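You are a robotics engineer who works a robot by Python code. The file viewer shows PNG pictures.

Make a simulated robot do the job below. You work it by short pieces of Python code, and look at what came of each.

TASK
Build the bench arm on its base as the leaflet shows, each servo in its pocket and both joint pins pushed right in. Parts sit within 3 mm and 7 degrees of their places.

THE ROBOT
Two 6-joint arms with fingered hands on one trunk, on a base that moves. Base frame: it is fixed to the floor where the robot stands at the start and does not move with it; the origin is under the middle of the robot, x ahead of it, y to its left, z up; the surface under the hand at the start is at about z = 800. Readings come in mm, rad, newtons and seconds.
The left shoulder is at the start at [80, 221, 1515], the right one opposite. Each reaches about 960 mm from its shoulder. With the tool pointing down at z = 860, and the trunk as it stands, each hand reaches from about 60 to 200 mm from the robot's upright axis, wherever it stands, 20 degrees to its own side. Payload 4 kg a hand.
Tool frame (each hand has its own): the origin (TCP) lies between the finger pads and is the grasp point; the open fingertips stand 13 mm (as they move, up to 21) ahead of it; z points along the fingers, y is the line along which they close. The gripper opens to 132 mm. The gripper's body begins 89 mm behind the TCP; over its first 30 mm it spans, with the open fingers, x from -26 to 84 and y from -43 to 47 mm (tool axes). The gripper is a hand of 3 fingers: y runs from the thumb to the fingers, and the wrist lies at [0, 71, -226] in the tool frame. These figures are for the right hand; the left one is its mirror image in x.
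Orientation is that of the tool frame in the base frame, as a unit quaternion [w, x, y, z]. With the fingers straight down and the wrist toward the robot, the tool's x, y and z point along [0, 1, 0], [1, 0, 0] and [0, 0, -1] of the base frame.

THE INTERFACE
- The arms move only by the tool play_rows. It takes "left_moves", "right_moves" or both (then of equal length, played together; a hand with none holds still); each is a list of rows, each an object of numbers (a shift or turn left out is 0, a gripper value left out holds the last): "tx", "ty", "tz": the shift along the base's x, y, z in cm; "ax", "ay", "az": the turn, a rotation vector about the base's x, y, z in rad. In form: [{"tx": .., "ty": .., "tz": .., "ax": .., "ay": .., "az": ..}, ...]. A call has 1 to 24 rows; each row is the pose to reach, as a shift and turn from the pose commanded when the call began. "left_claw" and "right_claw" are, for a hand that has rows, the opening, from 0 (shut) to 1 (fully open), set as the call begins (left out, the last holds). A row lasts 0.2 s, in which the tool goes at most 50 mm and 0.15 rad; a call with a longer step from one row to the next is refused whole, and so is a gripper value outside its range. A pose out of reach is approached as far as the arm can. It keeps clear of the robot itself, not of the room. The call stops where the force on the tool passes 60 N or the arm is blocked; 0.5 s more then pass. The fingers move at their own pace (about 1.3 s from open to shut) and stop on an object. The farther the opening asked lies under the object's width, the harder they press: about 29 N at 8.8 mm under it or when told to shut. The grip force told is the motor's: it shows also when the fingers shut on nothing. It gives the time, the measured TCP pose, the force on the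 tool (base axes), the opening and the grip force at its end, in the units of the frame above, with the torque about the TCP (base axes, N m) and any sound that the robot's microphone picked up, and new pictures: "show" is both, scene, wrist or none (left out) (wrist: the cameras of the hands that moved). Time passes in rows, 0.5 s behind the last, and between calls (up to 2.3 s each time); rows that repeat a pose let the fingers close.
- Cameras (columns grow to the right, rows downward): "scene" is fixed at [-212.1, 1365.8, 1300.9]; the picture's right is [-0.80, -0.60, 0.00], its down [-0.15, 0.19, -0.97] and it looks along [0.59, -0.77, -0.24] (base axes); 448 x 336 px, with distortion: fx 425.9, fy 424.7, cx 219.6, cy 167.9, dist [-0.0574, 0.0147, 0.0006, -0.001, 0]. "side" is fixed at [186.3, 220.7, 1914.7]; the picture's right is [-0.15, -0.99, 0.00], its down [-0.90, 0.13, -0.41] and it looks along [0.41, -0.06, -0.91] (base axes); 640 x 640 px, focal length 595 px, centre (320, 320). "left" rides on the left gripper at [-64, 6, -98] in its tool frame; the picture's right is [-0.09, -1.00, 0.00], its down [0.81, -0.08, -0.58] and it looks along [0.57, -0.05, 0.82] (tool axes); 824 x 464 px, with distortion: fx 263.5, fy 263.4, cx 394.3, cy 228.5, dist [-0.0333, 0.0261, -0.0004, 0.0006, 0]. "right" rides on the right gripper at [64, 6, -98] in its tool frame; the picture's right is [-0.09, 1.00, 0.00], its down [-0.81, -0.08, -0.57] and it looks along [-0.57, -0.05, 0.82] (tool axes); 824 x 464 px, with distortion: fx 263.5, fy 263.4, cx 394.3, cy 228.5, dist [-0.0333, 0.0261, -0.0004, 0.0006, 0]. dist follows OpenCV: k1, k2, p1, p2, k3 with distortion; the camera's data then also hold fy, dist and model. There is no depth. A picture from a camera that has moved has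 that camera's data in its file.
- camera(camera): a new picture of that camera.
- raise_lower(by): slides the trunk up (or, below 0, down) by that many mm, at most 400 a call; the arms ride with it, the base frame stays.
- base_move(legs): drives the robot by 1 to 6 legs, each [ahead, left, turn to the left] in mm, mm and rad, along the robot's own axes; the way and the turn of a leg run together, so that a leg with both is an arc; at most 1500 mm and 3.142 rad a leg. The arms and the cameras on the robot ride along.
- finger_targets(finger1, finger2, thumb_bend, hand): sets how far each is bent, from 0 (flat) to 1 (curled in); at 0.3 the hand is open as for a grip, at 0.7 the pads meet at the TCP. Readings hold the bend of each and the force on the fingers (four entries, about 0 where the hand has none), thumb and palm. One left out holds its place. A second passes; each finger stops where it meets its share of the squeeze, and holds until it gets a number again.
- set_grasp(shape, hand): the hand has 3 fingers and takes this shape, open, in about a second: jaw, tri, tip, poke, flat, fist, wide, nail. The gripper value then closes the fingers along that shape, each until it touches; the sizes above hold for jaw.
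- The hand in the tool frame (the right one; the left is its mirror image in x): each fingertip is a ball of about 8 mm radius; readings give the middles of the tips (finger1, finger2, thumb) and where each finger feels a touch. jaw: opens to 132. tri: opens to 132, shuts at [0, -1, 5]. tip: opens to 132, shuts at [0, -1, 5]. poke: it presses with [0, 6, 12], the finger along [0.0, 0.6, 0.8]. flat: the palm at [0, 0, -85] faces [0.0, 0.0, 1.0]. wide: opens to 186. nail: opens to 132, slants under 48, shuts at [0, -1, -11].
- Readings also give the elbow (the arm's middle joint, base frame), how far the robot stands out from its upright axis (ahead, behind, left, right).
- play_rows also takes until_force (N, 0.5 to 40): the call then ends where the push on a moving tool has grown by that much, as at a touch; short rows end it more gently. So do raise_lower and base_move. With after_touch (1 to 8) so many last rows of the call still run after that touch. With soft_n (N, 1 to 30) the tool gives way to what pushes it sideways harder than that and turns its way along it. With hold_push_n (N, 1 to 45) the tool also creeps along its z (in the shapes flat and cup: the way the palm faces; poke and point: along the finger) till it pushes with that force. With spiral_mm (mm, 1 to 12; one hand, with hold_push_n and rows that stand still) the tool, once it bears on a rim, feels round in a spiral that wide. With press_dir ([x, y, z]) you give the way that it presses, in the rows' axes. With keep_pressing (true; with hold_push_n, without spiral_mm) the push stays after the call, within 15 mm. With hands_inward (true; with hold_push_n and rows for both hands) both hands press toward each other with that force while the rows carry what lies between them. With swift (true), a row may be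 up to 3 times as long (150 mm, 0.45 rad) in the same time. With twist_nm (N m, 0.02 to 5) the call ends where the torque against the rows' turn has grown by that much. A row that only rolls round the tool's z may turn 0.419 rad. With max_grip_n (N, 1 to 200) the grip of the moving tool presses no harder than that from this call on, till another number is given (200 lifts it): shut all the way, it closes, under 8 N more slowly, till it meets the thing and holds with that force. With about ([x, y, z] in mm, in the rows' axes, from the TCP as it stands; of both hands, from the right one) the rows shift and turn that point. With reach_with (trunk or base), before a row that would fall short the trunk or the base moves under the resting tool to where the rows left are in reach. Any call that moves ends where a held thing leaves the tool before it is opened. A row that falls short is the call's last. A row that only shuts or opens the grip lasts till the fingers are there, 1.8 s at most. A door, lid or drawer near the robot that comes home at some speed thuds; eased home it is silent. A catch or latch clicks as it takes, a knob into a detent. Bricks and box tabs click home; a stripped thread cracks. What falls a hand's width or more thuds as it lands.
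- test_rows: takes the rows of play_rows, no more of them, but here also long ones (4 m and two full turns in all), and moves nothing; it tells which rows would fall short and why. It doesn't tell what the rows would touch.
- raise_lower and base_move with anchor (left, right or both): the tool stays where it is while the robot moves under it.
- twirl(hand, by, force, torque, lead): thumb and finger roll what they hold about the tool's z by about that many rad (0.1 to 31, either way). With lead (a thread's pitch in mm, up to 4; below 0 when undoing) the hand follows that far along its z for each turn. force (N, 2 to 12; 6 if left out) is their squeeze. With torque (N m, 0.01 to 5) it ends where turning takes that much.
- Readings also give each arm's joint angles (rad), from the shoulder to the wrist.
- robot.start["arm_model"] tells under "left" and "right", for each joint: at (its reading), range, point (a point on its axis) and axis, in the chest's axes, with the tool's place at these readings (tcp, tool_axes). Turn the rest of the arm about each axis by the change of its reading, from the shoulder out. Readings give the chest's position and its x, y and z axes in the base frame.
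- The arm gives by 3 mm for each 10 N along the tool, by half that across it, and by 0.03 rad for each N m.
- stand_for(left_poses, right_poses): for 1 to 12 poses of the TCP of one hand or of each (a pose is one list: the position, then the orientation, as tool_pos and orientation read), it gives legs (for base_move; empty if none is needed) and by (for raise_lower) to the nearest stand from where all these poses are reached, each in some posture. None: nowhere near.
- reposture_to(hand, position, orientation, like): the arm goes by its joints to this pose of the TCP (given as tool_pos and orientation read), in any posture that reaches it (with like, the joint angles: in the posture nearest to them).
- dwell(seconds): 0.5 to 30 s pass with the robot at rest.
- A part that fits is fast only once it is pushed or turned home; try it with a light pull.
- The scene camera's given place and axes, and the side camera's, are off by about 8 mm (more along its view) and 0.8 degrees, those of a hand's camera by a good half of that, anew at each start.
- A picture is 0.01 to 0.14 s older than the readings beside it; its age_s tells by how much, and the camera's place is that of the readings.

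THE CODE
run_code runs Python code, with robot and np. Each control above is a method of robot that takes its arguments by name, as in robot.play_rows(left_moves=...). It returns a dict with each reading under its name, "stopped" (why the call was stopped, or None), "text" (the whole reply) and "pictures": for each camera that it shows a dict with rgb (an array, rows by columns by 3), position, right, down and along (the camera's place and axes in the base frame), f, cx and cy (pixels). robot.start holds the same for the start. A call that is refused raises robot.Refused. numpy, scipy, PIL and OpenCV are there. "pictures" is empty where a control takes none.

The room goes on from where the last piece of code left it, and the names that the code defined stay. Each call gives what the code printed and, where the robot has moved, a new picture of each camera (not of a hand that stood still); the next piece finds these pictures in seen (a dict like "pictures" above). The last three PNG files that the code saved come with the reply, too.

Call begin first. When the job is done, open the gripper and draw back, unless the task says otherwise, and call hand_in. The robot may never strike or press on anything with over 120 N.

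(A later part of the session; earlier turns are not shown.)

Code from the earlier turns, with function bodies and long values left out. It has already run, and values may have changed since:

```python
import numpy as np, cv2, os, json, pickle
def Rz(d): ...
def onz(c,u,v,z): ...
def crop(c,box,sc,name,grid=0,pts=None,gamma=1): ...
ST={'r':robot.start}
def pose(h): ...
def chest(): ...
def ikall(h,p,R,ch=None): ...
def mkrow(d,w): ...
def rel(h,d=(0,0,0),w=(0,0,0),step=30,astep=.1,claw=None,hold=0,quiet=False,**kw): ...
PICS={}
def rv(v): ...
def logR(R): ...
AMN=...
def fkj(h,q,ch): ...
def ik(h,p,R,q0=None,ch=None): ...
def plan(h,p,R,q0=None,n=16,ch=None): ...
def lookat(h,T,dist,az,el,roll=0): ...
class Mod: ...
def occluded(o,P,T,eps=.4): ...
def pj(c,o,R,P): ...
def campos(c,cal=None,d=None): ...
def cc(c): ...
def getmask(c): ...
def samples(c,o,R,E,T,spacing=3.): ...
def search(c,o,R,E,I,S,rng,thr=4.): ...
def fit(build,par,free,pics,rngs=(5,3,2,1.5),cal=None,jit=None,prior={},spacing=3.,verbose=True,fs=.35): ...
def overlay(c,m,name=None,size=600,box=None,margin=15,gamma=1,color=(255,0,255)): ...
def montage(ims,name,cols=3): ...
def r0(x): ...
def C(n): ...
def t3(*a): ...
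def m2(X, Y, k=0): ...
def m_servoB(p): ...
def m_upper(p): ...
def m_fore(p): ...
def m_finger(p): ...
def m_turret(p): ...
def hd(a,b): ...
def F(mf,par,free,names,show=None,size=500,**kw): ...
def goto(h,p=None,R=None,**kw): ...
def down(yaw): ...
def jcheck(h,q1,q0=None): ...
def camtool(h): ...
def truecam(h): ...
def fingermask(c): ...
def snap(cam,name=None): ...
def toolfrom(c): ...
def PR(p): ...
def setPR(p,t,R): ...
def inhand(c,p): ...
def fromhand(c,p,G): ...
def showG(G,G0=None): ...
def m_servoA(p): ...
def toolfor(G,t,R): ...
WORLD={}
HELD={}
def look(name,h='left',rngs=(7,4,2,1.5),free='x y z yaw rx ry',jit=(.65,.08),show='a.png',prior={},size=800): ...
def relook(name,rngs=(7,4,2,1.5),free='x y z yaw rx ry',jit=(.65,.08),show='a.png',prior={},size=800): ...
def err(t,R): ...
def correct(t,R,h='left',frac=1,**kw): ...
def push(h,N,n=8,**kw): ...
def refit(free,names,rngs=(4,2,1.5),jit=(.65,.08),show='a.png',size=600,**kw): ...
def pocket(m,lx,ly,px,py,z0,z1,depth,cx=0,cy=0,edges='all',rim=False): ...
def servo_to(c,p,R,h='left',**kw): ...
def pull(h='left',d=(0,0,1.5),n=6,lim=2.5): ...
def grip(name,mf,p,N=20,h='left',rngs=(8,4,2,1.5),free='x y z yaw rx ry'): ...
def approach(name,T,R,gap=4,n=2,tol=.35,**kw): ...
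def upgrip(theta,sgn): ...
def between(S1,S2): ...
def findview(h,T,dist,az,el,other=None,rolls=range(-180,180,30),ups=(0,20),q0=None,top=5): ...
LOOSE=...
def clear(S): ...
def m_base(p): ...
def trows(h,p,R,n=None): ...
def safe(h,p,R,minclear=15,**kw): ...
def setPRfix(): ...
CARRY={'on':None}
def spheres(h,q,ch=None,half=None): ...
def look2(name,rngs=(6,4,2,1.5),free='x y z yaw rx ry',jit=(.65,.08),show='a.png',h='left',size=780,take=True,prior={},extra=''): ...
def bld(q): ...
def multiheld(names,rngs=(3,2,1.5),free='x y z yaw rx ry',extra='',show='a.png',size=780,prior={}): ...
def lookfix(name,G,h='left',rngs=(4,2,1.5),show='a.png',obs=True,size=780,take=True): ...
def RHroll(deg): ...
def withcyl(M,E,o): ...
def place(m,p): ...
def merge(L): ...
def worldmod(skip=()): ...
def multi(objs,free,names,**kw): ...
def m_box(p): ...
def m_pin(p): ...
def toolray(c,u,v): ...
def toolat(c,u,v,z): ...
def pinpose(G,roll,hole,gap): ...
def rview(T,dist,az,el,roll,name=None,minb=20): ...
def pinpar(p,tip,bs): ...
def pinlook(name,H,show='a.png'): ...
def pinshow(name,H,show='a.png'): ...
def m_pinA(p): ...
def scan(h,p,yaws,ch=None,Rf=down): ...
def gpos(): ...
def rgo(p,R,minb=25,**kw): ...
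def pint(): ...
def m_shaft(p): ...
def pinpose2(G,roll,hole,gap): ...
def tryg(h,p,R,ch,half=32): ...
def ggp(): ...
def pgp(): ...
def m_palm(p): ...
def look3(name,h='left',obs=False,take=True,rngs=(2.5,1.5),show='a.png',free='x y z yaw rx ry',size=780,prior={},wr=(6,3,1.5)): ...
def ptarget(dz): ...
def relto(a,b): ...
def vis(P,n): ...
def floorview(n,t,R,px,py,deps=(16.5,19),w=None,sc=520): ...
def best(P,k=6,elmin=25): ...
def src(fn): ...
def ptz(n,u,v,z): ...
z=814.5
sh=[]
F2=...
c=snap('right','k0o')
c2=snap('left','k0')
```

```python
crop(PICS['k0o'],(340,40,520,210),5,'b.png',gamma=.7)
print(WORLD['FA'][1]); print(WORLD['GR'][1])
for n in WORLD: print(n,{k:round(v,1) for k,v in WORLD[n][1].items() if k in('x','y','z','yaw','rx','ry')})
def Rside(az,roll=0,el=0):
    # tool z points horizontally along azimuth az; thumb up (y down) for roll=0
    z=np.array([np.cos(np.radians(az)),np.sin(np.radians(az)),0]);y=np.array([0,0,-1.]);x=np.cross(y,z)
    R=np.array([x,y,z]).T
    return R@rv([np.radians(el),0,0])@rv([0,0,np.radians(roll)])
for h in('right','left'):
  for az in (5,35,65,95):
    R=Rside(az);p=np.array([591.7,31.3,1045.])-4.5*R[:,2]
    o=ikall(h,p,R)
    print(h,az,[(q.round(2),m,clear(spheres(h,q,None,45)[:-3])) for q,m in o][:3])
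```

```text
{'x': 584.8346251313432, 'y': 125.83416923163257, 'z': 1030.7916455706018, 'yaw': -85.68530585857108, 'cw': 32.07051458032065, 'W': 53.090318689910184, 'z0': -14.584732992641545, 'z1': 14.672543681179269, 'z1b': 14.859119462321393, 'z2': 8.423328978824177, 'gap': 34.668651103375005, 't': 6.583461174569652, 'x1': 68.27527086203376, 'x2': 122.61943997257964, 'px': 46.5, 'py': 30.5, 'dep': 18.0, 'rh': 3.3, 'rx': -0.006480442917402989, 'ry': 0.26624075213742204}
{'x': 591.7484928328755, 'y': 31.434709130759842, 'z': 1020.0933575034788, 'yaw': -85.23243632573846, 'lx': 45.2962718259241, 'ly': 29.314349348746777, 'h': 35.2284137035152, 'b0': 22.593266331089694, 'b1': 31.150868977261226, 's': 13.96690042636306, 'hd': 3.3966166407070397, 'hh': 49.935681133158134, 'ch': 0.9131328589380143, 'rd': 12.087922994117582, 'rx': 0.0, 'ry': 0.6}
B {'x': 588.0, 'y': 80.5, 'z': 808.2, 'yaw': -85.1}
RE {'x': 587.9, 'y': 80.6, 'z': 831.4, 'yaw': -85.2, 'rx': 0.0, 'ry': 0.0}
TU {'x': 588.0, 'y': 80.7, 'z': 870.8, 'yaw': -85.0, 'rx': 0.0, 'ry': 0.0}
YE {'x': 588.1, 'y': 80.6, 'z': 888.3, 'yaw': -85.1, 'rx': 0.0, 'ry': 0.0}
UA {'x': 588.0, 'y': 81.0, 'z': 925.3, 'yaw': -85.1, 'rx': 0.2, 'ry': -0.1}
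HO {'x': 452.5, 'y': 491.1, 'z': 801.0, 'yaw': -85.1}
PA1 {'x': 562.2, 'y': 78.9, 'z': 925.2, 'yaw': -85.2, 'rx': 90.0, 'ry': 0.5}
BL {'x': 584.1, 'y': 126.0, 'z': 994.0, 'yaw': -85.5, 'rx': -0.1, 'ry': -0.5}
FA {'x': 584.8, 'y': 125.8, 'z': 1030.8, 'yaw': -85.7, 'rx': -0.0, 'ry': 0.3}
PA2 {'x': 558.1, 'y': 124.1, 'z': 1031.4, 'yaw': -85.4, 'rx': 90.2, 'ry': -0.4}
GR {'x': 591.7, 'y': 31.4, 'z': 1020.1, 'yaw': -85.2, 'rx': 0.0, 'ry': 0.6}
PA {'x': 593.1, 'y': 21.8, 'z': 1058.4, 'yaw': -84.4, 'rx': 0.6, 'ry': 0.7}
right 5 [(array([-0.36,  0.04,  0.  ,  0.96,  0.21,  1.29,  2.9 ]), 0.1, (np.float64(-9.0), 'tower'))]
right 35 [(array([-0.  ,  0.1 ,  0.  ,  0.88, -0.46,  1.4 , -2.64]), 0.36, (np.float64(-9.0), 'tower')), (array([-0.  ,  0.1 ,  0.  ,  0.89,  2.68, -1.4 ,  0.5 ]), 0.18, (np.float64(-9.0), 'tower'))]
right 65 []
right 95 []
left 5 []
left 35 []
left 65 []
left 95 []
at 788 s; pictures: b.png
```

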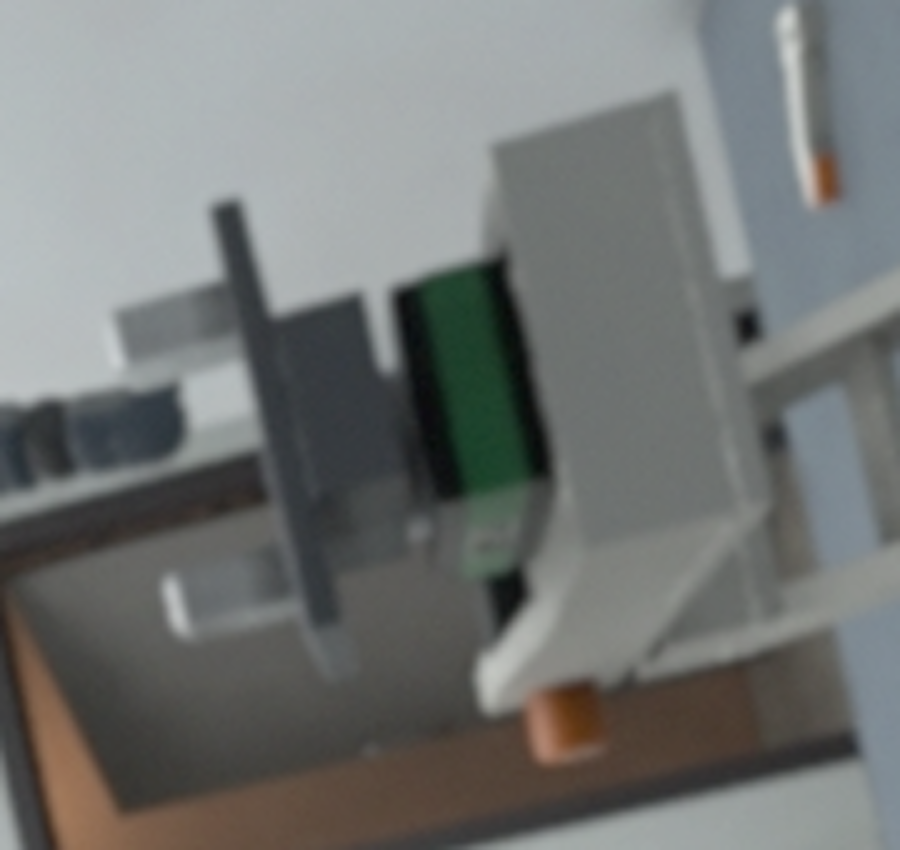

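```python
print(AMN['left']['rg'],AMN['right']['rg'])
cp,cR=chest()
for h in('left','right'):
  for dz in (0,-150):
    for az in (-60,-45,-30,-15,0,15):
        R=Rside(az);p=np.array([591.7,31.3,1045.])-4.5*R[:,2]
        ch=(cp+[0,0,dz],cR)
        o=ikall(h,p,R,ch)
        print(h,dz,az,[(list(q.round(2)),m) for q,m in o][:3])
```

```text
[[-1.87  1.87]
 [-1.15  2.16]
 [ 0.    0.  ]
 [ 0.03  2.57]
 [-2.86  2.86]
 [-2.01  2.01]
 [-3.    3.  ]] [[-1.87  1.87]
 [-1.15  2.16]
 [ 0.    0.  ]
 [ 0.03  2.57]
 [-2.86  2.86]
 [-2.01  2.01]
 [-3.    3.  ]]
left 0 -60 []
left 0 -45 [([np.float64(-0.38), np.float64(0.32), np.float64(0.0), np.float64(0.57), np.float64(-0.31), np.float64(1.43), np.float64(-2.83)], 0.18), ([np.float64(-0.38), np.float64(0.32), np.float64(0.0), np.float64(0.57), np.float64(2.83), np.float64(-1.43), np.float64(0.32)], 0.03)]
left 0 -30 []
left 0 -15 [([np.float64(-0.68), np.float64(0.32), np.float64(0.0), np.float64(0.56), np.float64(-2.82), np.float64(-1.44), np.float64(-0.32)], 0.04), ([np.float64(-0.68), np.float64(0.32), np.float64(0.0), np.float64(0.56), np.float64(0.32), np.float64(1.44), np.float64(2.82)], 0.18)]
left 0 0 []
left 0 15 []
left -150 -60 [([np.float64(-0.26), np.float64(0.15), np.float64(0.0), np.float64(1.31), np.float64(-0.66), np.float64(1.09), np.float64(-2.22)], 0.79), ([np.float64(-0.26), np.float64(0.15), np.float64(0.0), np.float64(1.31), np.float64(2.48), np.float64(-1.09), np.float64(0.93)], 0.38)]
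left -150 -45 [([np.float64(-0.38), np.float64(0.05), np.float64(0.0), np.float64(1.43), np.float64(-0.41), np.float64(0.87), np.float64(-2.6)], 0.4), ([np.float64(-0.38), np.float64(0.05), np.float64(0.0), np.float64(1.43), np.float64(2.74), np.float64(-0.87), np.float64(0.54)], 0.13)]
left -150 -30 []
left -150 -15 [([np.float64(-0.68), np.float64(0.05), np.float64(0.0), np.float64(1.43), np.float64(-2.72), np.float64(-0.87), np.float64(-0.56)], 0.14), ([np.float64(-0.68), np.float64(0.05), np.float64(0.0), np.float64(1.43), np.float64(0.42), np.float64(0.87), np.float64(2.59)], 0.42)]
left -150 0 [([np.float64(-0.8), np.float64(0.15), np.float64(0.0), np.float64(1.31), np.float64(-2.47), np.float64(-1.09), np.float64(-0.93)], 0.39), ([np.float64(-0.8), np.float64(0.15), np.float64(0.0), np.float64(1.31), np.float64(0.67), np.float64(1.09), np.float64(2.21)], 0.79)]
left -150 15 [([np.float64(-0.87), np.float64(0.3), np.float64(0.0), np.float64(1.11), np.float64(-2.35), np.float64(-1.36), np.float64(-1.16)], 0.51), ([np.float64(-0.87), np.float64(0.3), np.float64(0.0), np.float64(1.11), np.float64(0.79), np.float64(1.36), np.float64(1.98)], 0.65)]
right 0 -60 []
right 0 -45 []
right 0 -30 [([np.float64(-0.64), np.float64(0.46), np.float64(0.0), np.float64(0.32), np.float64(-2.33), np.float64(-1.82), np.float64(-0.73)], 0.12), ([np.float64(-0.64), np.float64(0.46), np.float64(0.0), np.float64(0.32), np.float64(0.81), np.float64(1.82), np.float64(2.41)], 0.12)]
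right 0 -15 [([np.float64(-0.56), np.float64(0.18), np.float64(0.0), np.float64(0.78), np.float64(-2.55), np.float64(-1.51), np.float64(-0.65)], 0.32), ([np.float64(-0.56), np.float64(0.18), np.float64(0.0), np.float64(0.78), np.float64(0.59), np.float64(1.51), np.float64(2.5)], 0.5)]
right 0 0 [([np.float64(-0.42), np.float64(0.06), np.float64(0.0), np.float64(0.94), np.float64(-2.82), np.float64(-1.33), np.float64(-0.36)], 0.04), ([np.float64(-0.42), np.float64(0.06), np.float64(0.0), np.float64(0.94), np.float64(0.32), np.float64(1.33), np.float64(2.78)], 0.22)]
right 0 15 []
right -150 -60 [([np.float64(-0.68), np.float64(0.5), np.float64(0.0), np.float64(0.8), np.float64(-2.23), np.float64(-1.86), np.float64(-1.46)], 0.15), ([np.float64(-0.68), np.float64(0.5), np.float64(0.0), np.float64(0.8), np.float64(0.91), np.float64(1.86), np.float64(1.69)], 0.15)]
right -150 -45 [([np.float64(-0.68), np.float64(0.28), np.float64(0.0), np.float64(1.14), np.float64(-2.28), np.float64(-1.59), np.float64(-1.39)], 0.42), ([np.float64(-0.68), np.float64(0.28), np.float64(0.0), np.float64(1.14), np.float64(0.86), np.float64(1.59), np.float64(1.75)], 0.42)]
right -150 -30 [([np.float64(-0.64), np.float64(0.1), np.float64(0.0), np.float64(1.37), np.float64(-2.33), np.float64(-1.33), np.float64(-1.23)], 0.53), ([np.float64(-0.64), np.float64(0.1), np.float64(0.0), np.float64(1.37), np.float64(0.81), np.float64(1.33), np.float64(1.91)], 0.68)]
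right -150 -15 [([np.float64(-0.56), np.float64(-0.03), np.float64(0.0), np.float64(1.53), np.float64(-2.45), np.float64(-1.08), np.float64(-0.98)], 0.41), ([np.float64(-0.56), np.float64(-0.03), np.float64(0.0), np.float64(1.53), np.float64(0.69), np.float64(1.08), np.float64(2.16)], 0.84)]
right -150 0 [([np.float64(-0.42), np.float64(-0.13), np.float64(0.0), np.float64(1.63), np.float64(-2.72), np.float64(-0.86), np.float64(-0.57)], 0.14), ([np.float64(-0.42), np.float64(-0.13), np.float64(0.0), np.float64(1.63), np.float64(0.42), np.float64(0.86), np.float64(2.58)], 0.43)]
right -150 15 []
at 788 s; pictures: none, as the robot has not moved
```

```python
def m_fing(p):
    sg=p['sg'];h=p['h'];a=p['hub']/2;m=Mod().cbox(2*a,2*a,0,h)
    s=p['s']/2
    for z in(h+.03,-.03):
        P=[(s,s,z),(-s,s,z),(-s,-s,z),(s,-s,z)]
        for i in range(4): m.line(P[i],P[(i+1)%4])
    xk,yk,xt,yt=p['xk'],sg*p['yk'],p['xt'],sg*p['yt']
    A=[(a,-p['w0']/2),(xk,yk-p['w1']/2),(xk,yk+p['w1']/2),(a,p['w0']/2)]
    B=[(xk,yk-p['w1']/2),(xt,yt-p['w2']/2),(xt,yt+p['w2']/2),(xk,yk+p['w1']/2)]
    m.prism(A,0,h,edges='');m.prism(B,0,h,edges='')
    for z in(0,h):
        m.line(A[0]+(z,),A[1]+(z,));m.line(A[3]+(z,),A[2]+(z,))
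        i,j=(3,2) if sg>0 else (0,1)
        m.line(B[i]+(z,),B[j]+(z,));m.line(B[1]+(z,),B[2]+(z,))
    return m
sh=[]
F2=F(m_fing,F2,'x y z yaw h hub s w0 w1 w2 xk yk xt yt',['s2','s3','s4','y0','y1','g0','g1','n2'],show=sh,size=450,rngs=(3,2,1.5),jit=(1.5,.3))
montage(sh,'a.png',cols=4)
def fgrip(p,xg=30.5,hz=9.0):
    sg=p['sg'];ang=np.degrees(np.arctan2(sg*p['yk'],p['xk']-10));t,R=PR(p)
    c=t+R@np.array([xg,(xg-10)*np.tan(np.radians(ang)),hz]);yaw=(p['yaw']+ang-90)%360
    return c+[0,0,4.5],yaw
pg,yw=fgrip(F2);print(pg,yw)
print(tryg('left',pg,down(yw),chest()))
print(tryg('left',pg+[0,0,60],down(yw),chest()))
print(down(184.5))
```

```text
x=428.44(0.74) y=334.11(0.81) z=800.59(1.08) yaw=-54.73(0.28) h=13.93(0.11) hub=19.98(0.11) s=8.68(0.15) w0=12.19(0.12) w1=9.16(0.12) w2=5.66(26.83) xk=46.07(0.37) yk=5.56(0.20) xt=78.31(0.38) yt=-0.66(13.42)
  n,med|e|: [(92, 0.04), (120, 0.07), (128, 0.09), (152, 0.1), (177, 0.16), (164, 0.21), (183, 0.16), (81, 0.14)]
[448.63 311.03 814.09] 224.02681458504335
[-0.23 -0.01  0.    1.24 -0.72 -0.95 -1.79] e=0.0 m=1.04 cl=29 F2
[-0.23 -0.07  0.    1.49 -0.65 -1.09 -1.94] e=0.0 m=0.91 cl=89 F2
[[ 0.08 -1.    0.  ]
 [-1.   -0.08  0.  ]
 [ 0.    0.   -1.  ]]
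at 788 s; pictures: a.png
```

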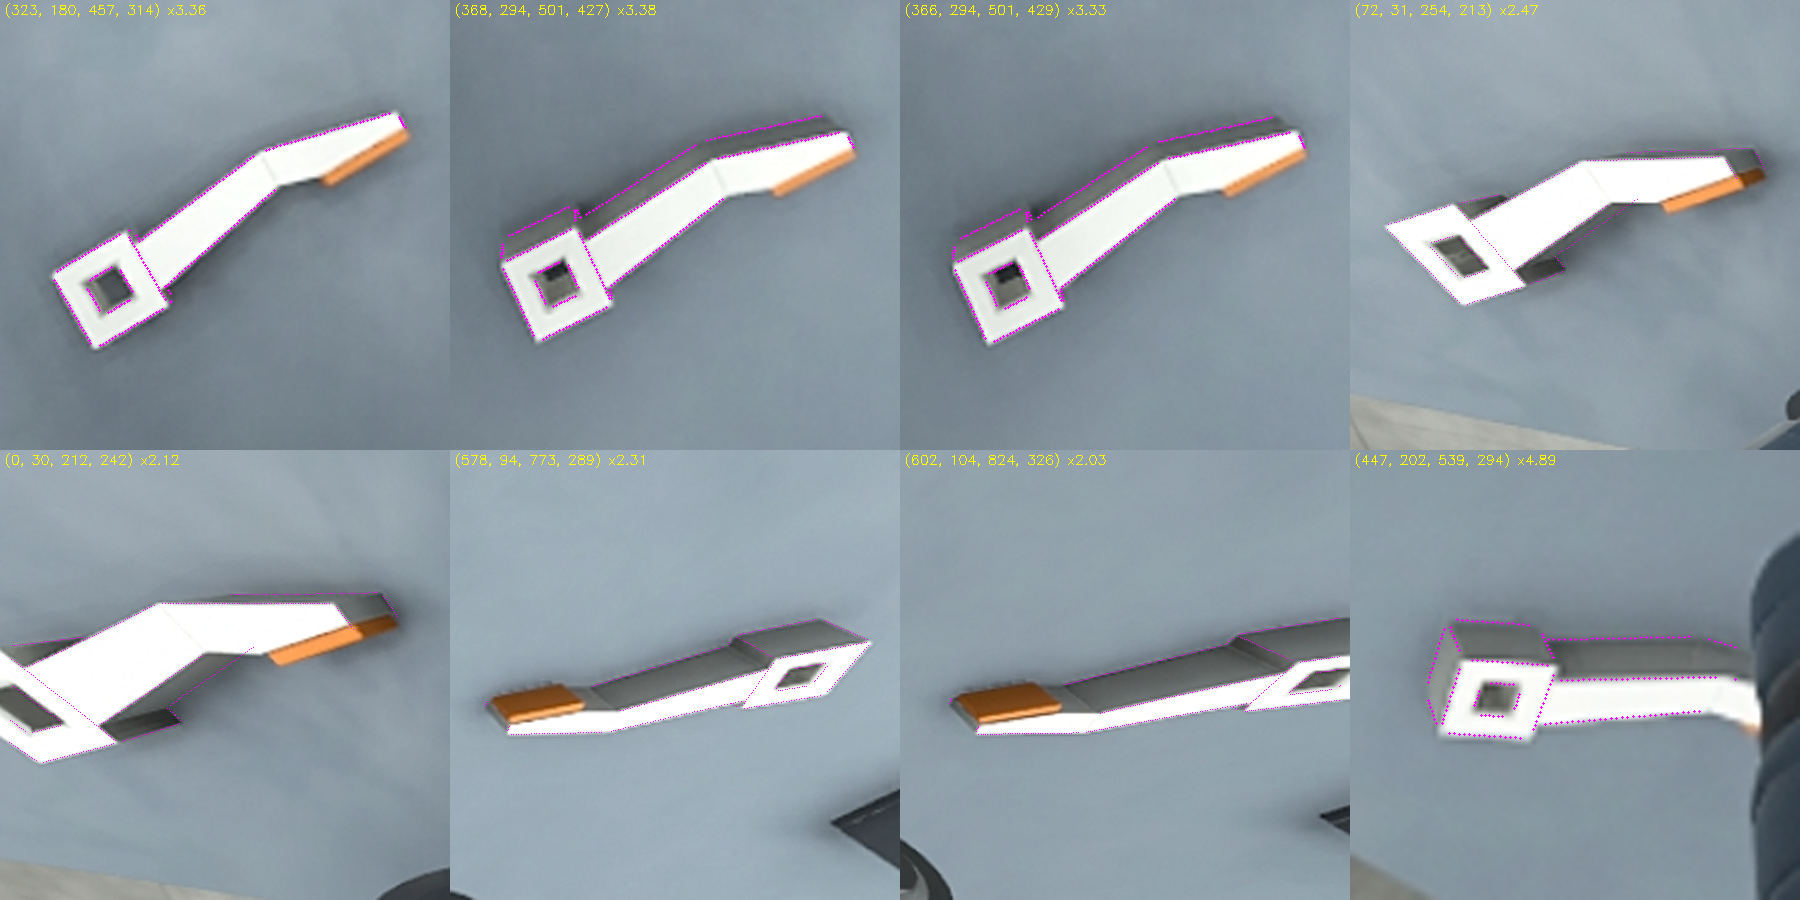

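```python
LOOSE.pop('F2')
safe('left',np.array([460,305,1106.]),down(yw),step=30)
safe('left',pg+[0,0,40],down(yw),step=25,claw=.3,hold=3)
snap('left','k1')
sh=[];F2=F(m_fing,F2,'x y z yaw',['s2','s3','y0','g0','k1'],show=sh,size=600,rngs=(6,3,2,1.5),jit=(1.0,.15))
montage([sh[-1],PICS['k1']['rgb']],'a.png',cols=2)
print(toolfrom(PICS['k1']))
```

```text
t=790.1 stop=None | l p=[460.0, 305.0, 1107.4] F=[0.3, -0.4, 1.1] T=[-0.01, 0.01, 0.02] w=91.9 g=0.0
t=792.9 stop=None | l p=[449.8, 310.7, 853.3] F=[0.9, -0.7, 0.1] T=[-0.02, -0.01, 0.04] w=39.3 g=0.1
x=428.78(0.52) y=334.25(0.53) z=800.15(0.57) yaw=-54.71(0.10)
  n,med|e|: [(92, 0.05), (120, 0.08), (153, 0.1), (164, 0.24), (155, 0.12)]
(array([449.26, 309.89, 853.16]), array([[ 0.7 , -0.72, -0.  ],
       [-0.72, -0.7 , -0.  ],
       [ 0.  ,  0.  , -1.  ]]))
at 793 s; pictures: scene, left, side, a.png
```

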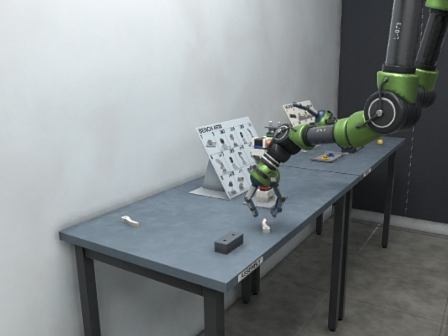

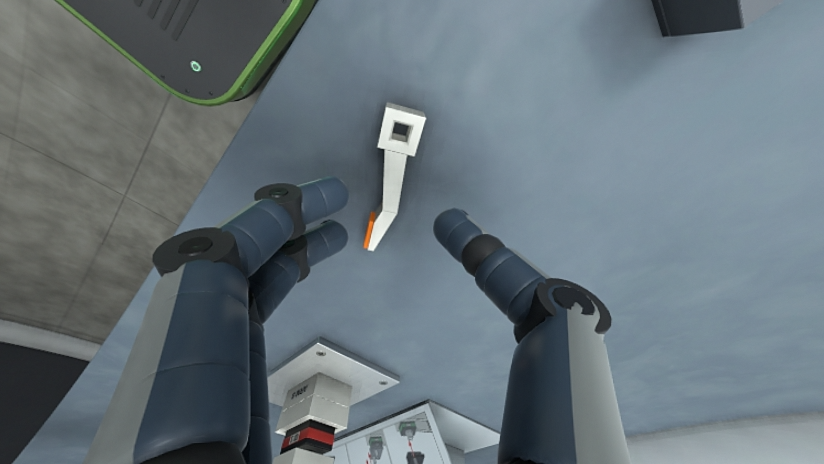

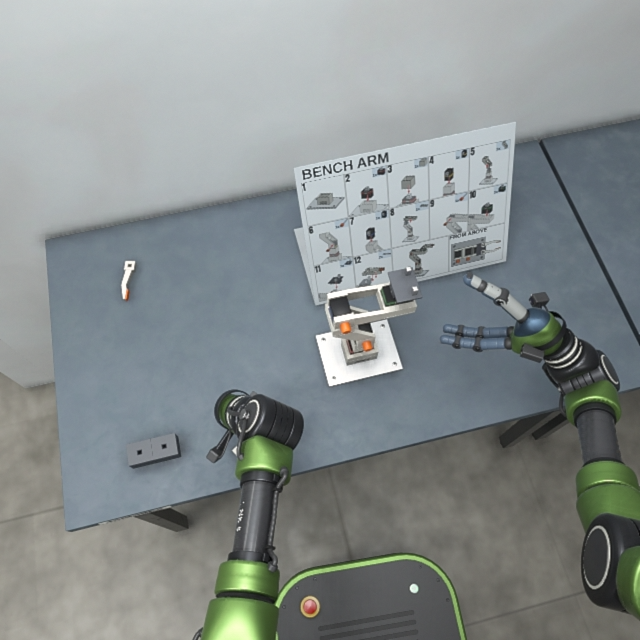

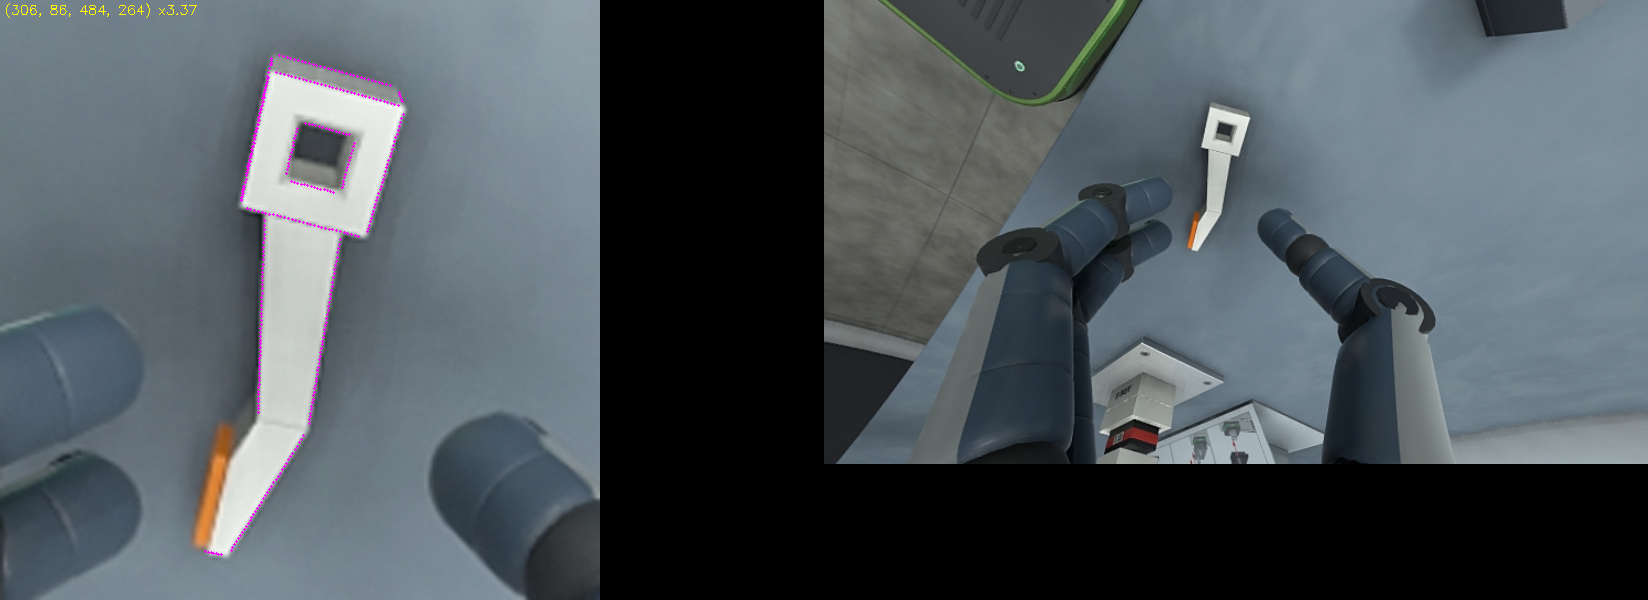

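```python
pg,yw=fgrip(F2);print(pg,yw)
servo_to(PICS['k1'],pg+[0,0,12],down(yw),claw=.22,hold=3)
snap('left','k2');F2=F(m_fing,F2,'x y z yaw',['s2','s3','y0','g0','k1','k2'],rngs=(3,2,1.5),jit=(1.0,.15))
pg,yw=fgrip(F2);print(pg,toolfrom(PICS['k2'])[0])
servo_to(PICS['k2'],pg+[0,0,4],down(yw),hold=2)
r=rel('left',(0,0,-7),step=.7,until_force=2.5)
print(r.get('left_touch'),r['left_fingertips'])
```

```text
[448.98 311.18 813.65] 224.04392017976147
t=794.6 stop=None | l p=[447.5, 312.8, 826.1] F=[-0.4, -0.8, 0.2] T=[-0.01, -0.01, 0.0] w=28.6 g=0.1
x=428.61(0.46) y=334.11(0.47) z=800.24(0.50) yaw=-54.71(0.09)
  n,med|e|: [(92, 0.05), (120, 0.07), (153, 0.1), (164, 0.24), (155, 0.12), (183, 0.14)]
[448.81 311.04 813.74] [448.37 311.23 826.68]
t=795.5 stop=None | l p=[448.3, 312.3, 815.5] F=[0.4, 0.1, 0.0] T=[-0.01, 0.01, 0.03] w=28.6 g=0.0
t=797.3 stop=stopped in row 6 (left hand): the force on the tool changed by as much as was asked; the commanded pose now lies on the row's line, as far along as the tool got | l p=[449.9, 313.3, 814.4] F=[0.4, -0.1, -0.5] T=[0.0, -0.06, 0.0] w=28.7 g=0.1
None [[-12.1, 22.3, 5.4], [11.9, 21.5, 5.6], [-0.5, -24.1, 4.8]]
at 797 s; pictures: scene, left, side
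```

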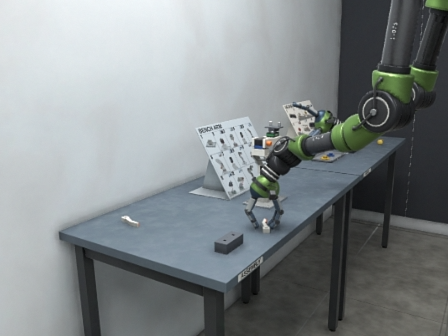

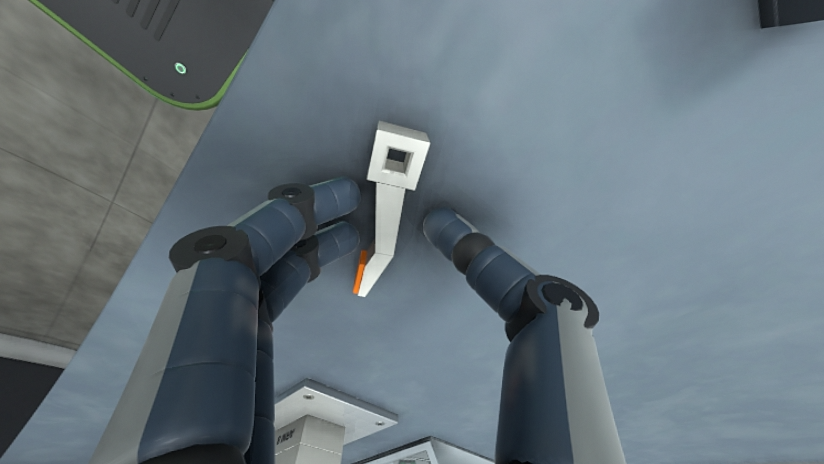

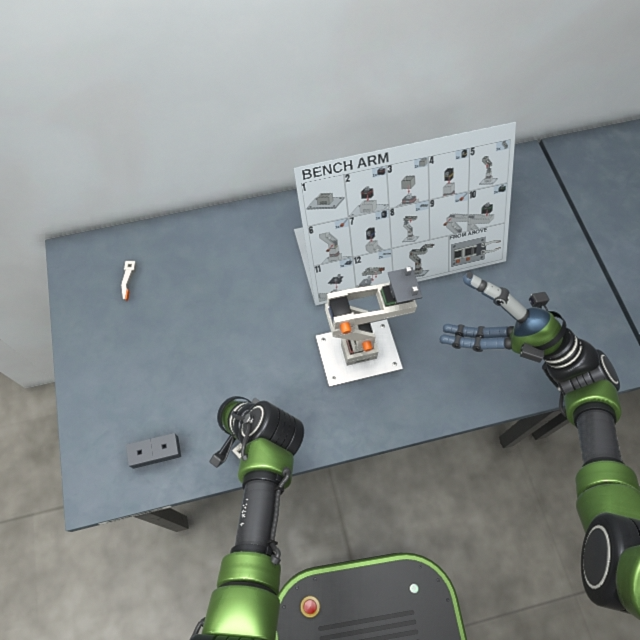

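```python
snap('left','k3');F2=F(m_fing,F2,'x y z yaw',['s2','s3','y0','g0','k1','k2','k3'],rngs=(3,2,1.5),jit=(1.0,.15))
pg,yw=fgrip(F2);tp,tR=toolfrom(PICS['k3']);print(pg,tp)
t,R=PR(F2);print('tcp in part',R.T@(tp-t))
for q in ST['r']['left_fingertips']: print(R.T@(tp+tR@np.array(q)-t))
```

```text
x=428.61(0.42) y=334.20(0.43) z=800.02(0.45) yaw=-54.71(0.08)
  n,med|e|: [(92, 0.06), (120, 0.07), (153, 0.1), (164, 0.24), (155, 0.11), (182, 0.14), (200, 0.1)]
[448.8  311.13 813.52] [449.75 311.85 814.97]
tcp in part [30.46  4.35 14.95]
[ 21.93 -19.52   9.45]
[ 45.52 -15.02   9.17]
[26.22 28.11 10.3 ]
at 797 s; pictures: none, as the robot has not moved
```

```python
rel('left',R@np.array([-1,-1.7,0.3]),hold=2)
p=grip('k4',m_fing,F2,N=20)
r=rel('left',(0,0,20),step=5,hold=2)
CARRY['on']='left'
p=look('k5');print(ST['r']['left_finger forces'],ST['r']['left_fingertips'])
```

```text
t=798.2 stop=None | l p=[447.2, 311.4, 814.4] F=[0.0, -0.7, 1.5] T=[0.0, 0.01, 0.0] w=28.6 g=0.2
t=799.9 stop=None | l p=[447.0, 311.6, 814.4] F=[1.2, 0.1, -0.1] T=[0.02, 0.0, 0.0] w=6.4 g=19.3
[[-12.1, 11.2, 5.0], [11.7, 11.7, 4.8], [0.0, -10.0, 3.2]] [9.6, 9.0, 0.1, 0.0, 18.7, 0.0]
x=428.01(0.15) y=334.06(0.24) z=800.93(0.37) yaw=-57.05(0.13) rx=1.98(0.40) ry=0.13(0.25)
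  n,med|e|: [(352, 0.21)]
in hand t [-29.8   -2.57  14.21] change [ 0.19  0.31 -0.6 ] rot [1.97 0.3  2.34]
  d [-0.42  0.1   0.36  0.06  0.05  0.  ] tool [446.9  310.81 815.05] read [447.  311.6 814.4]
t=801.2 stop=None | l p=[447.3, 312.1, 833.9] F=[-0.3, -0.1, -0.1] T=[0.0, -0.03, 0.02] w=6.8 g=19.6
x=428.33(0.25) y=334.23(0.26) z=819.51(0.39) yaw=-56.95(0.13) rx=4.09(1.02) ry=0.01(0.24)
  n,med|e|: [(393, 0.2)]
in hand t [-29.63  -2.93  14.56] change [ 0.16 -0.35  0.35] rot [ 2.02  0.51 -0.13]
  d [-0.7   0.43 -0.32  0.09  0.07  0.07] tool [446.84 310.83 833.98] read [447.3 312.1 833.9]
[9.9, 9.0, 0.0, 0.0, 18.9, 0.1] [[-12.1, 11.2, 5.0], [11.9, 12.2, 4.7], [0.0, -10.0, 3.2]]
at 801 s; pictures: scene, left, side, a.png
```

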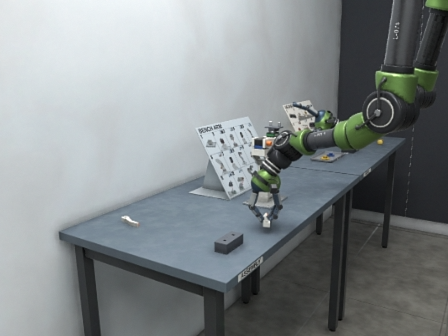

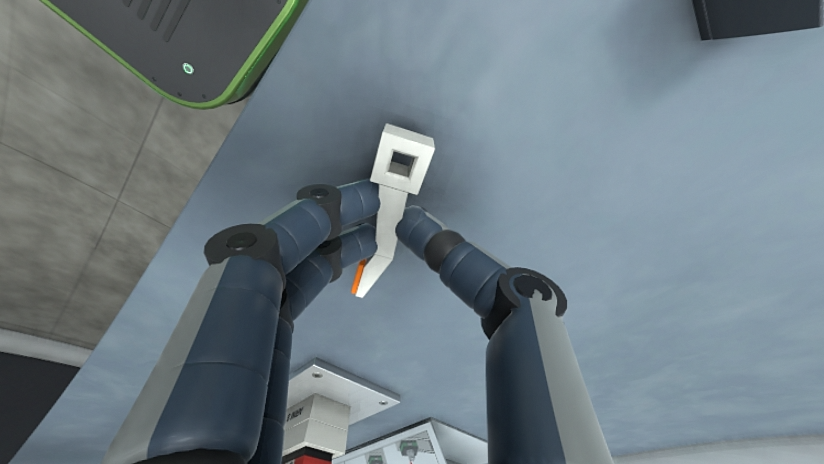

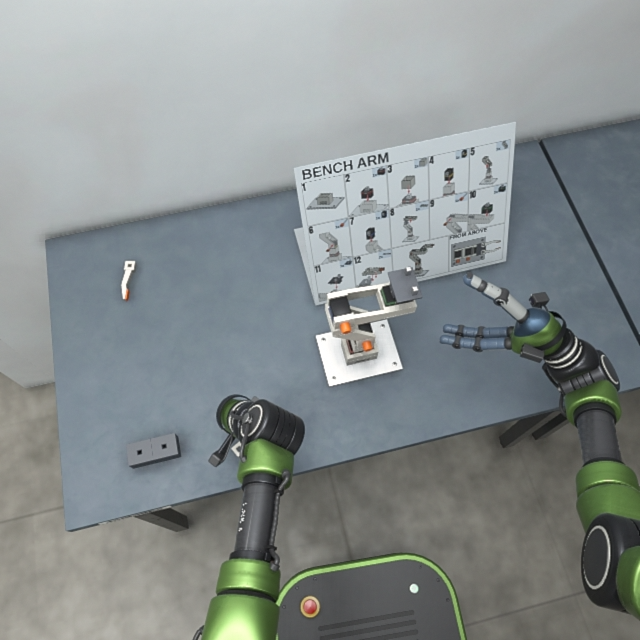

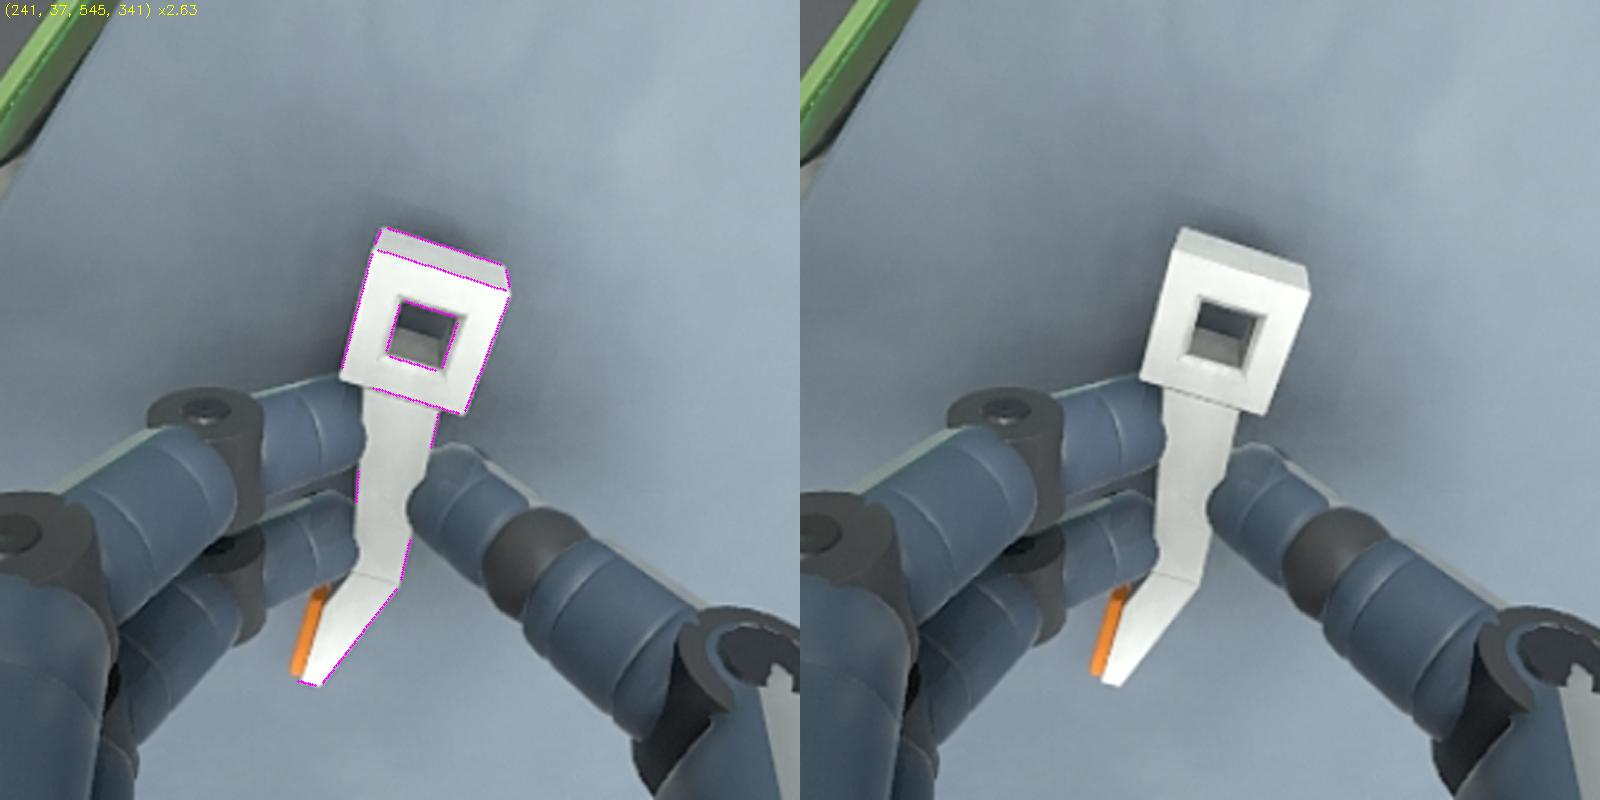

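```python
safe('left',np.array([470,300,1140.]),down(210),step=30)
def pegpose(sg,dz=0):
    p=WORLD['PA'][1];t,R=PR(p)
    return t+R@np.array([p['pgx'],sg*p['pgy'],p['z1']+dz]),R
t,R=pegpose(1,30);pT,RT=toolfor(HELD['G'],t,Rz(-85));print(t,pT,RT)
qh,e,mg=ik('left',pT,RT);print(qh,e,mg)
S1=spheres('left',qh);S2=spheres('left',ik('left',pT-[0,0,30],RT,qh)[0])
for az,el in((185,8),(200,8),(215,8),(200,20)):
    print(az,el);V=findview('right',np.array([606,14,1088.]),125,az,el,other=[S1,S2],top=3)
```

```text
t=804.0 stop=None | l p=[471.5, 300.0, 1141.5] F=[0.2, 0.0, -0.4] T=[0.03, 0.01, -0.03] w=6.6 g=20.1
[ 611.53   14.16 1104.58] [ 617.88  -15.1  1118.81] [[ 0.28 -0.96 -0.07]
 [-0.96 -0.28 -0.  ]
 [-0.02  0.06 -1.  ]]
[-0.64  0.75  0.    1.03 -0.51 -1.39 -2.24] 0.0006766185427484457 0.6144196333313832
185 8
(30, 20, 0.19, 24, 32, array([-0.25, -0.06,  0.  ,  1.2 ,  2.67, -0.85, -0.84]), array([ 585.31,   29.42, 1057.22]))
(-120, 0, 0.73, 16, 8, array([-0.09, -0.01,  0.  ,  1.84,  0.02, -1.24, -0.86]), array([ 597.18,   16.38, 1089.37]))
(60, 0, 0.04, 0, 17, array([-0.47,  0.14,  0.  ,  0.91, -2.82, -1.29, -1.2 ]), array([ 597.68,   10.12, 1089.05]))
200 8
(30, 20, 0.61, 30, 31, array([-0.05, -0.04,  0.  ,  1.17,  2.25, -1.12, -0.45]), array([ 582.02,   23.54, 1057.22]))
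(-180, 20, 0.69, 34, 5, array([-0.33, -0.13,  0.  ,  1.88, -1.04, -0.82, -0.84]), array([ 596.52,   12.37, 1127.  ]))
(60, 20, 0.07, 3, 48, array([-0.24, -0.08,  0.  ,  1.24,  2.79, -1.  , -0.39]), array([ 578.84,   37.58, 1070.12]))
215 8
(30, 20, 0.55, 30, 29, array([ 0.11,  0.06,  0.  ,  1.06,  2.01, -1.46, -0.25]), array([ 580.37,   17.01, 1057.22]))
(-180, 20, 0.67, 25, 11, array([-0.15, -0.14,  0.  ,  1.89, -0.55, -0.5 , -1.35]), array([ 597.27,    9.97, 1127.  ]))
(-150, 20, 0.69, 44, 7, array([-0.02, -0.06,  0.  ,  1.87, -0.02, -0.82, -1.44]), array([ 607.62,   -5.82, 1122.9 ]))
200 20
(30, 20, 0.87, 33, 28, array([-0.04, -0.14,  0.  ,  1.45,  1.99, -0.91, -0.08]), array([ 576.4,   21.5, 1061.9]))
(60, 20, 0.24, -3, 47, array([-0.23, -0.17,  0.  ,  1.5 ,  2.62, -0.66, -0.18]), array([ 575.71,   36.44, 1074.14]))
(0, 0, 0.8, 19, -3, array([ 0.08,  0.02,  0.  ,  1.22,  1.86, -1.21, -0.66]), array([ 599.76,    9.91, 1093.45]))
at 804 s; pictures: scene, left, side
```

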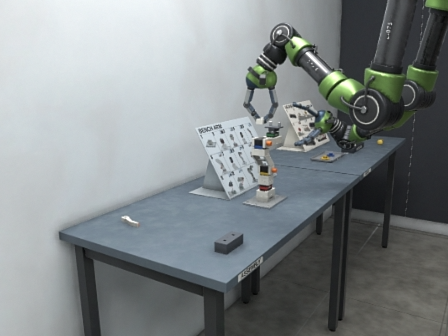

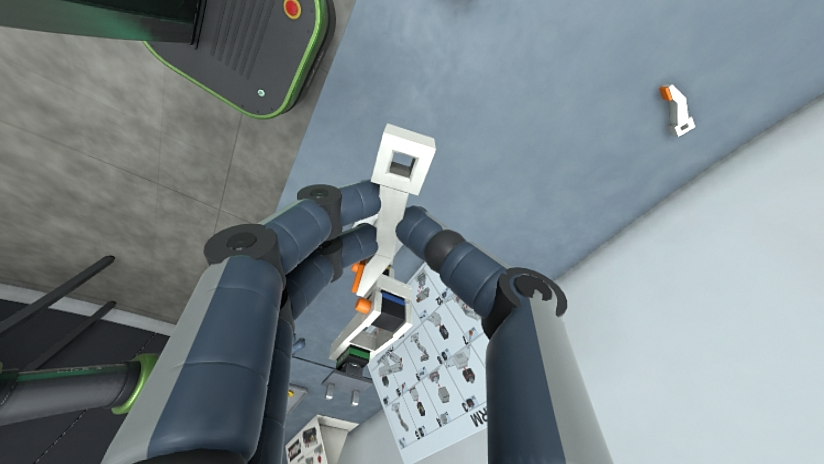

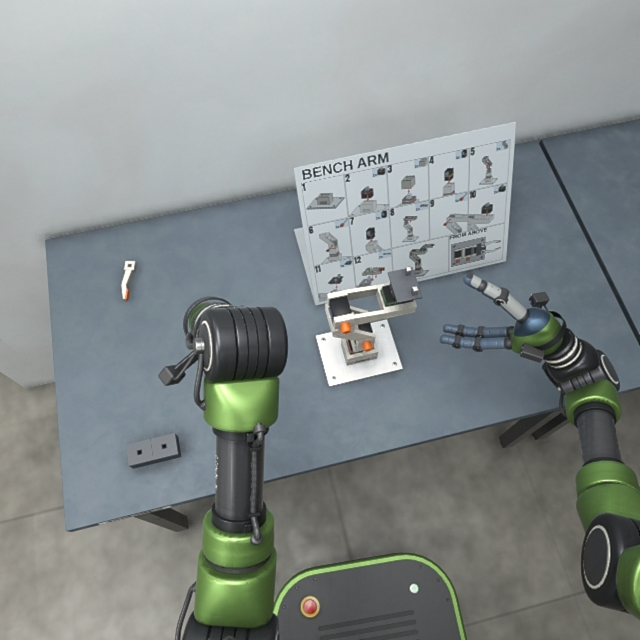

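```python
for az,el in((195,8),(205,10)):
    print(az,el);V=findview('right',np.array([606,14,1090.]),170,az,el,other=[S1,S2],top=3,rolls=range(0,61,15))
print(pose('right'))
```

```text
195 8
(30, 20, 0.53, 39, 47, array([-0.09, -0.18,  0.  ,  1.35,  2.33, -1.02, -0.52]), array([ 539.9 ,   14.06, 1065.48]))
(15, 20, 0.81, 31, 41, array([ 0.01, -0.18,  0.  ,  1.37,  2.05, -1.06, -0.52]), array([ 541.83,    5.09, 1062.2 ]))
(15, 0, 0.49, 32, 27, array([-0.04, -0.04,  0.  ,  1.11,  2.37, -1.25, -0.98]), array([ 555.54,   -1.94, 1099.56]))
205 10
(30, 20, 0.77, 40, 42, array([ 0.08, -0.15,  0.  ,  1.35,  2.07, -1.23, -0.25]), array([ 540.15,    2.24, 1067.73]))
(15, 20, 0.69, 39, 32, array([ 0.16, -0.12,  0.  ,  1.35,  1.85, -1.31, -0.33]), array([ 543.51,   -6.31, 1064.46]))
(45, 20, 0.55, 30, 50, array([-0.01, -0.19,  0.  ,  1.38,  2.31, -1.13, -0.18]), array([ 537.65,    9.9 , 1073.22]))
(array([ 534.2,  -52.5, 1077.5]), array([[ 0.86, -0.16,  0.49],
       [-0.48,  0.07,  0.87],
       [-0.17, -0.98, -0.02]]))
at 804 s; pictures: none, as the robot has not moved
```

```python
V=findview('right',np.array([606,14,1090.]),170,195,8,other=[S1,S2],top=1,rolls=[30])
rgo(V[0][7],V[0][8])
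t,R=pegpose(1,35);pT,RT=toolfor(HELD['G'],t,Rz(-85))
def lgo(p,R,minb=20,**kw):
    q=np.array(ST['r']['left_joint angles']);p0,R0=pose('left');w=logR(R@R0.T);SR=spheres('right',ST['r']['right_joint angles']);b=1e9
    for i in range(1,13):
        q=ik('left',p0+(p-p0)*i/12,rv(w*i/12)@R0,q)[0];b=min(b,between(spheres('left',q),SR))
    print('gap to right',round(b));assert b>minb
    return safe('left',p,R,**kw)
lgo(np.array([600,120,1150.]),RT,step=25)
lgo(pT+[0,0,25],RT,step=20)
lgo(pT,RT,step=10,hold=3,minclear=10)
p=look3('k6',obs=True,rngs=(4,3,2,1.5))
```

```text
(30, 20, 0.53, 39, 47, array([-0.09, -0.18,  0.  ,  1.35,  2.33, -1.02, -0.52]), array([ 539.9 ,   14.06, 1065.48]))
gap to left 167
t=808.7 stop=None | r p=[541.3, 13.2, 1065.8] F=[0.0, -0.7, -0.5] T=[0.01, 0.02, 0.0] w=131.8 g=0.0
gap to right 52
t=811.2 stop=None | l p=[598.7, 117.3, 1151.3] F=[0.8, 0.3, 0.2] T=[-0.02, -0.01, 0.0] w=7.3 g=20.1
gap to right 53
t=813.2 stop=None | l p=[618.6, -15.1, 1146.9] F=[0.5, 0.5, 0.1] T=[-0.01, 0.03, -0.01] w=7.7 g=20.0
gap to right 72
t=814.4 stop=None | l p=[617.9, -14.8, 1122.5] F=[-0.8, 0.0, -0.9] T=[-0.01, 0.0, 0.03] w=7.7 g=19.4
x=610.78(0.11) y=14.98(0.10) z=1110.19(0.14) yaw=-84.28(0.14) rx=-1.98(0.39) ry=-0.02(0.22)
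  n,med|e|: [(614, 0.27), (1126, 0.39)]
in hand t [-29.89  -3.36  13.87] change [-0.25 -0.43 -0.69] rot [-1.95 -0.15 -0.41]
at 814 s; pictures: scene, right, left, side, a.png
```

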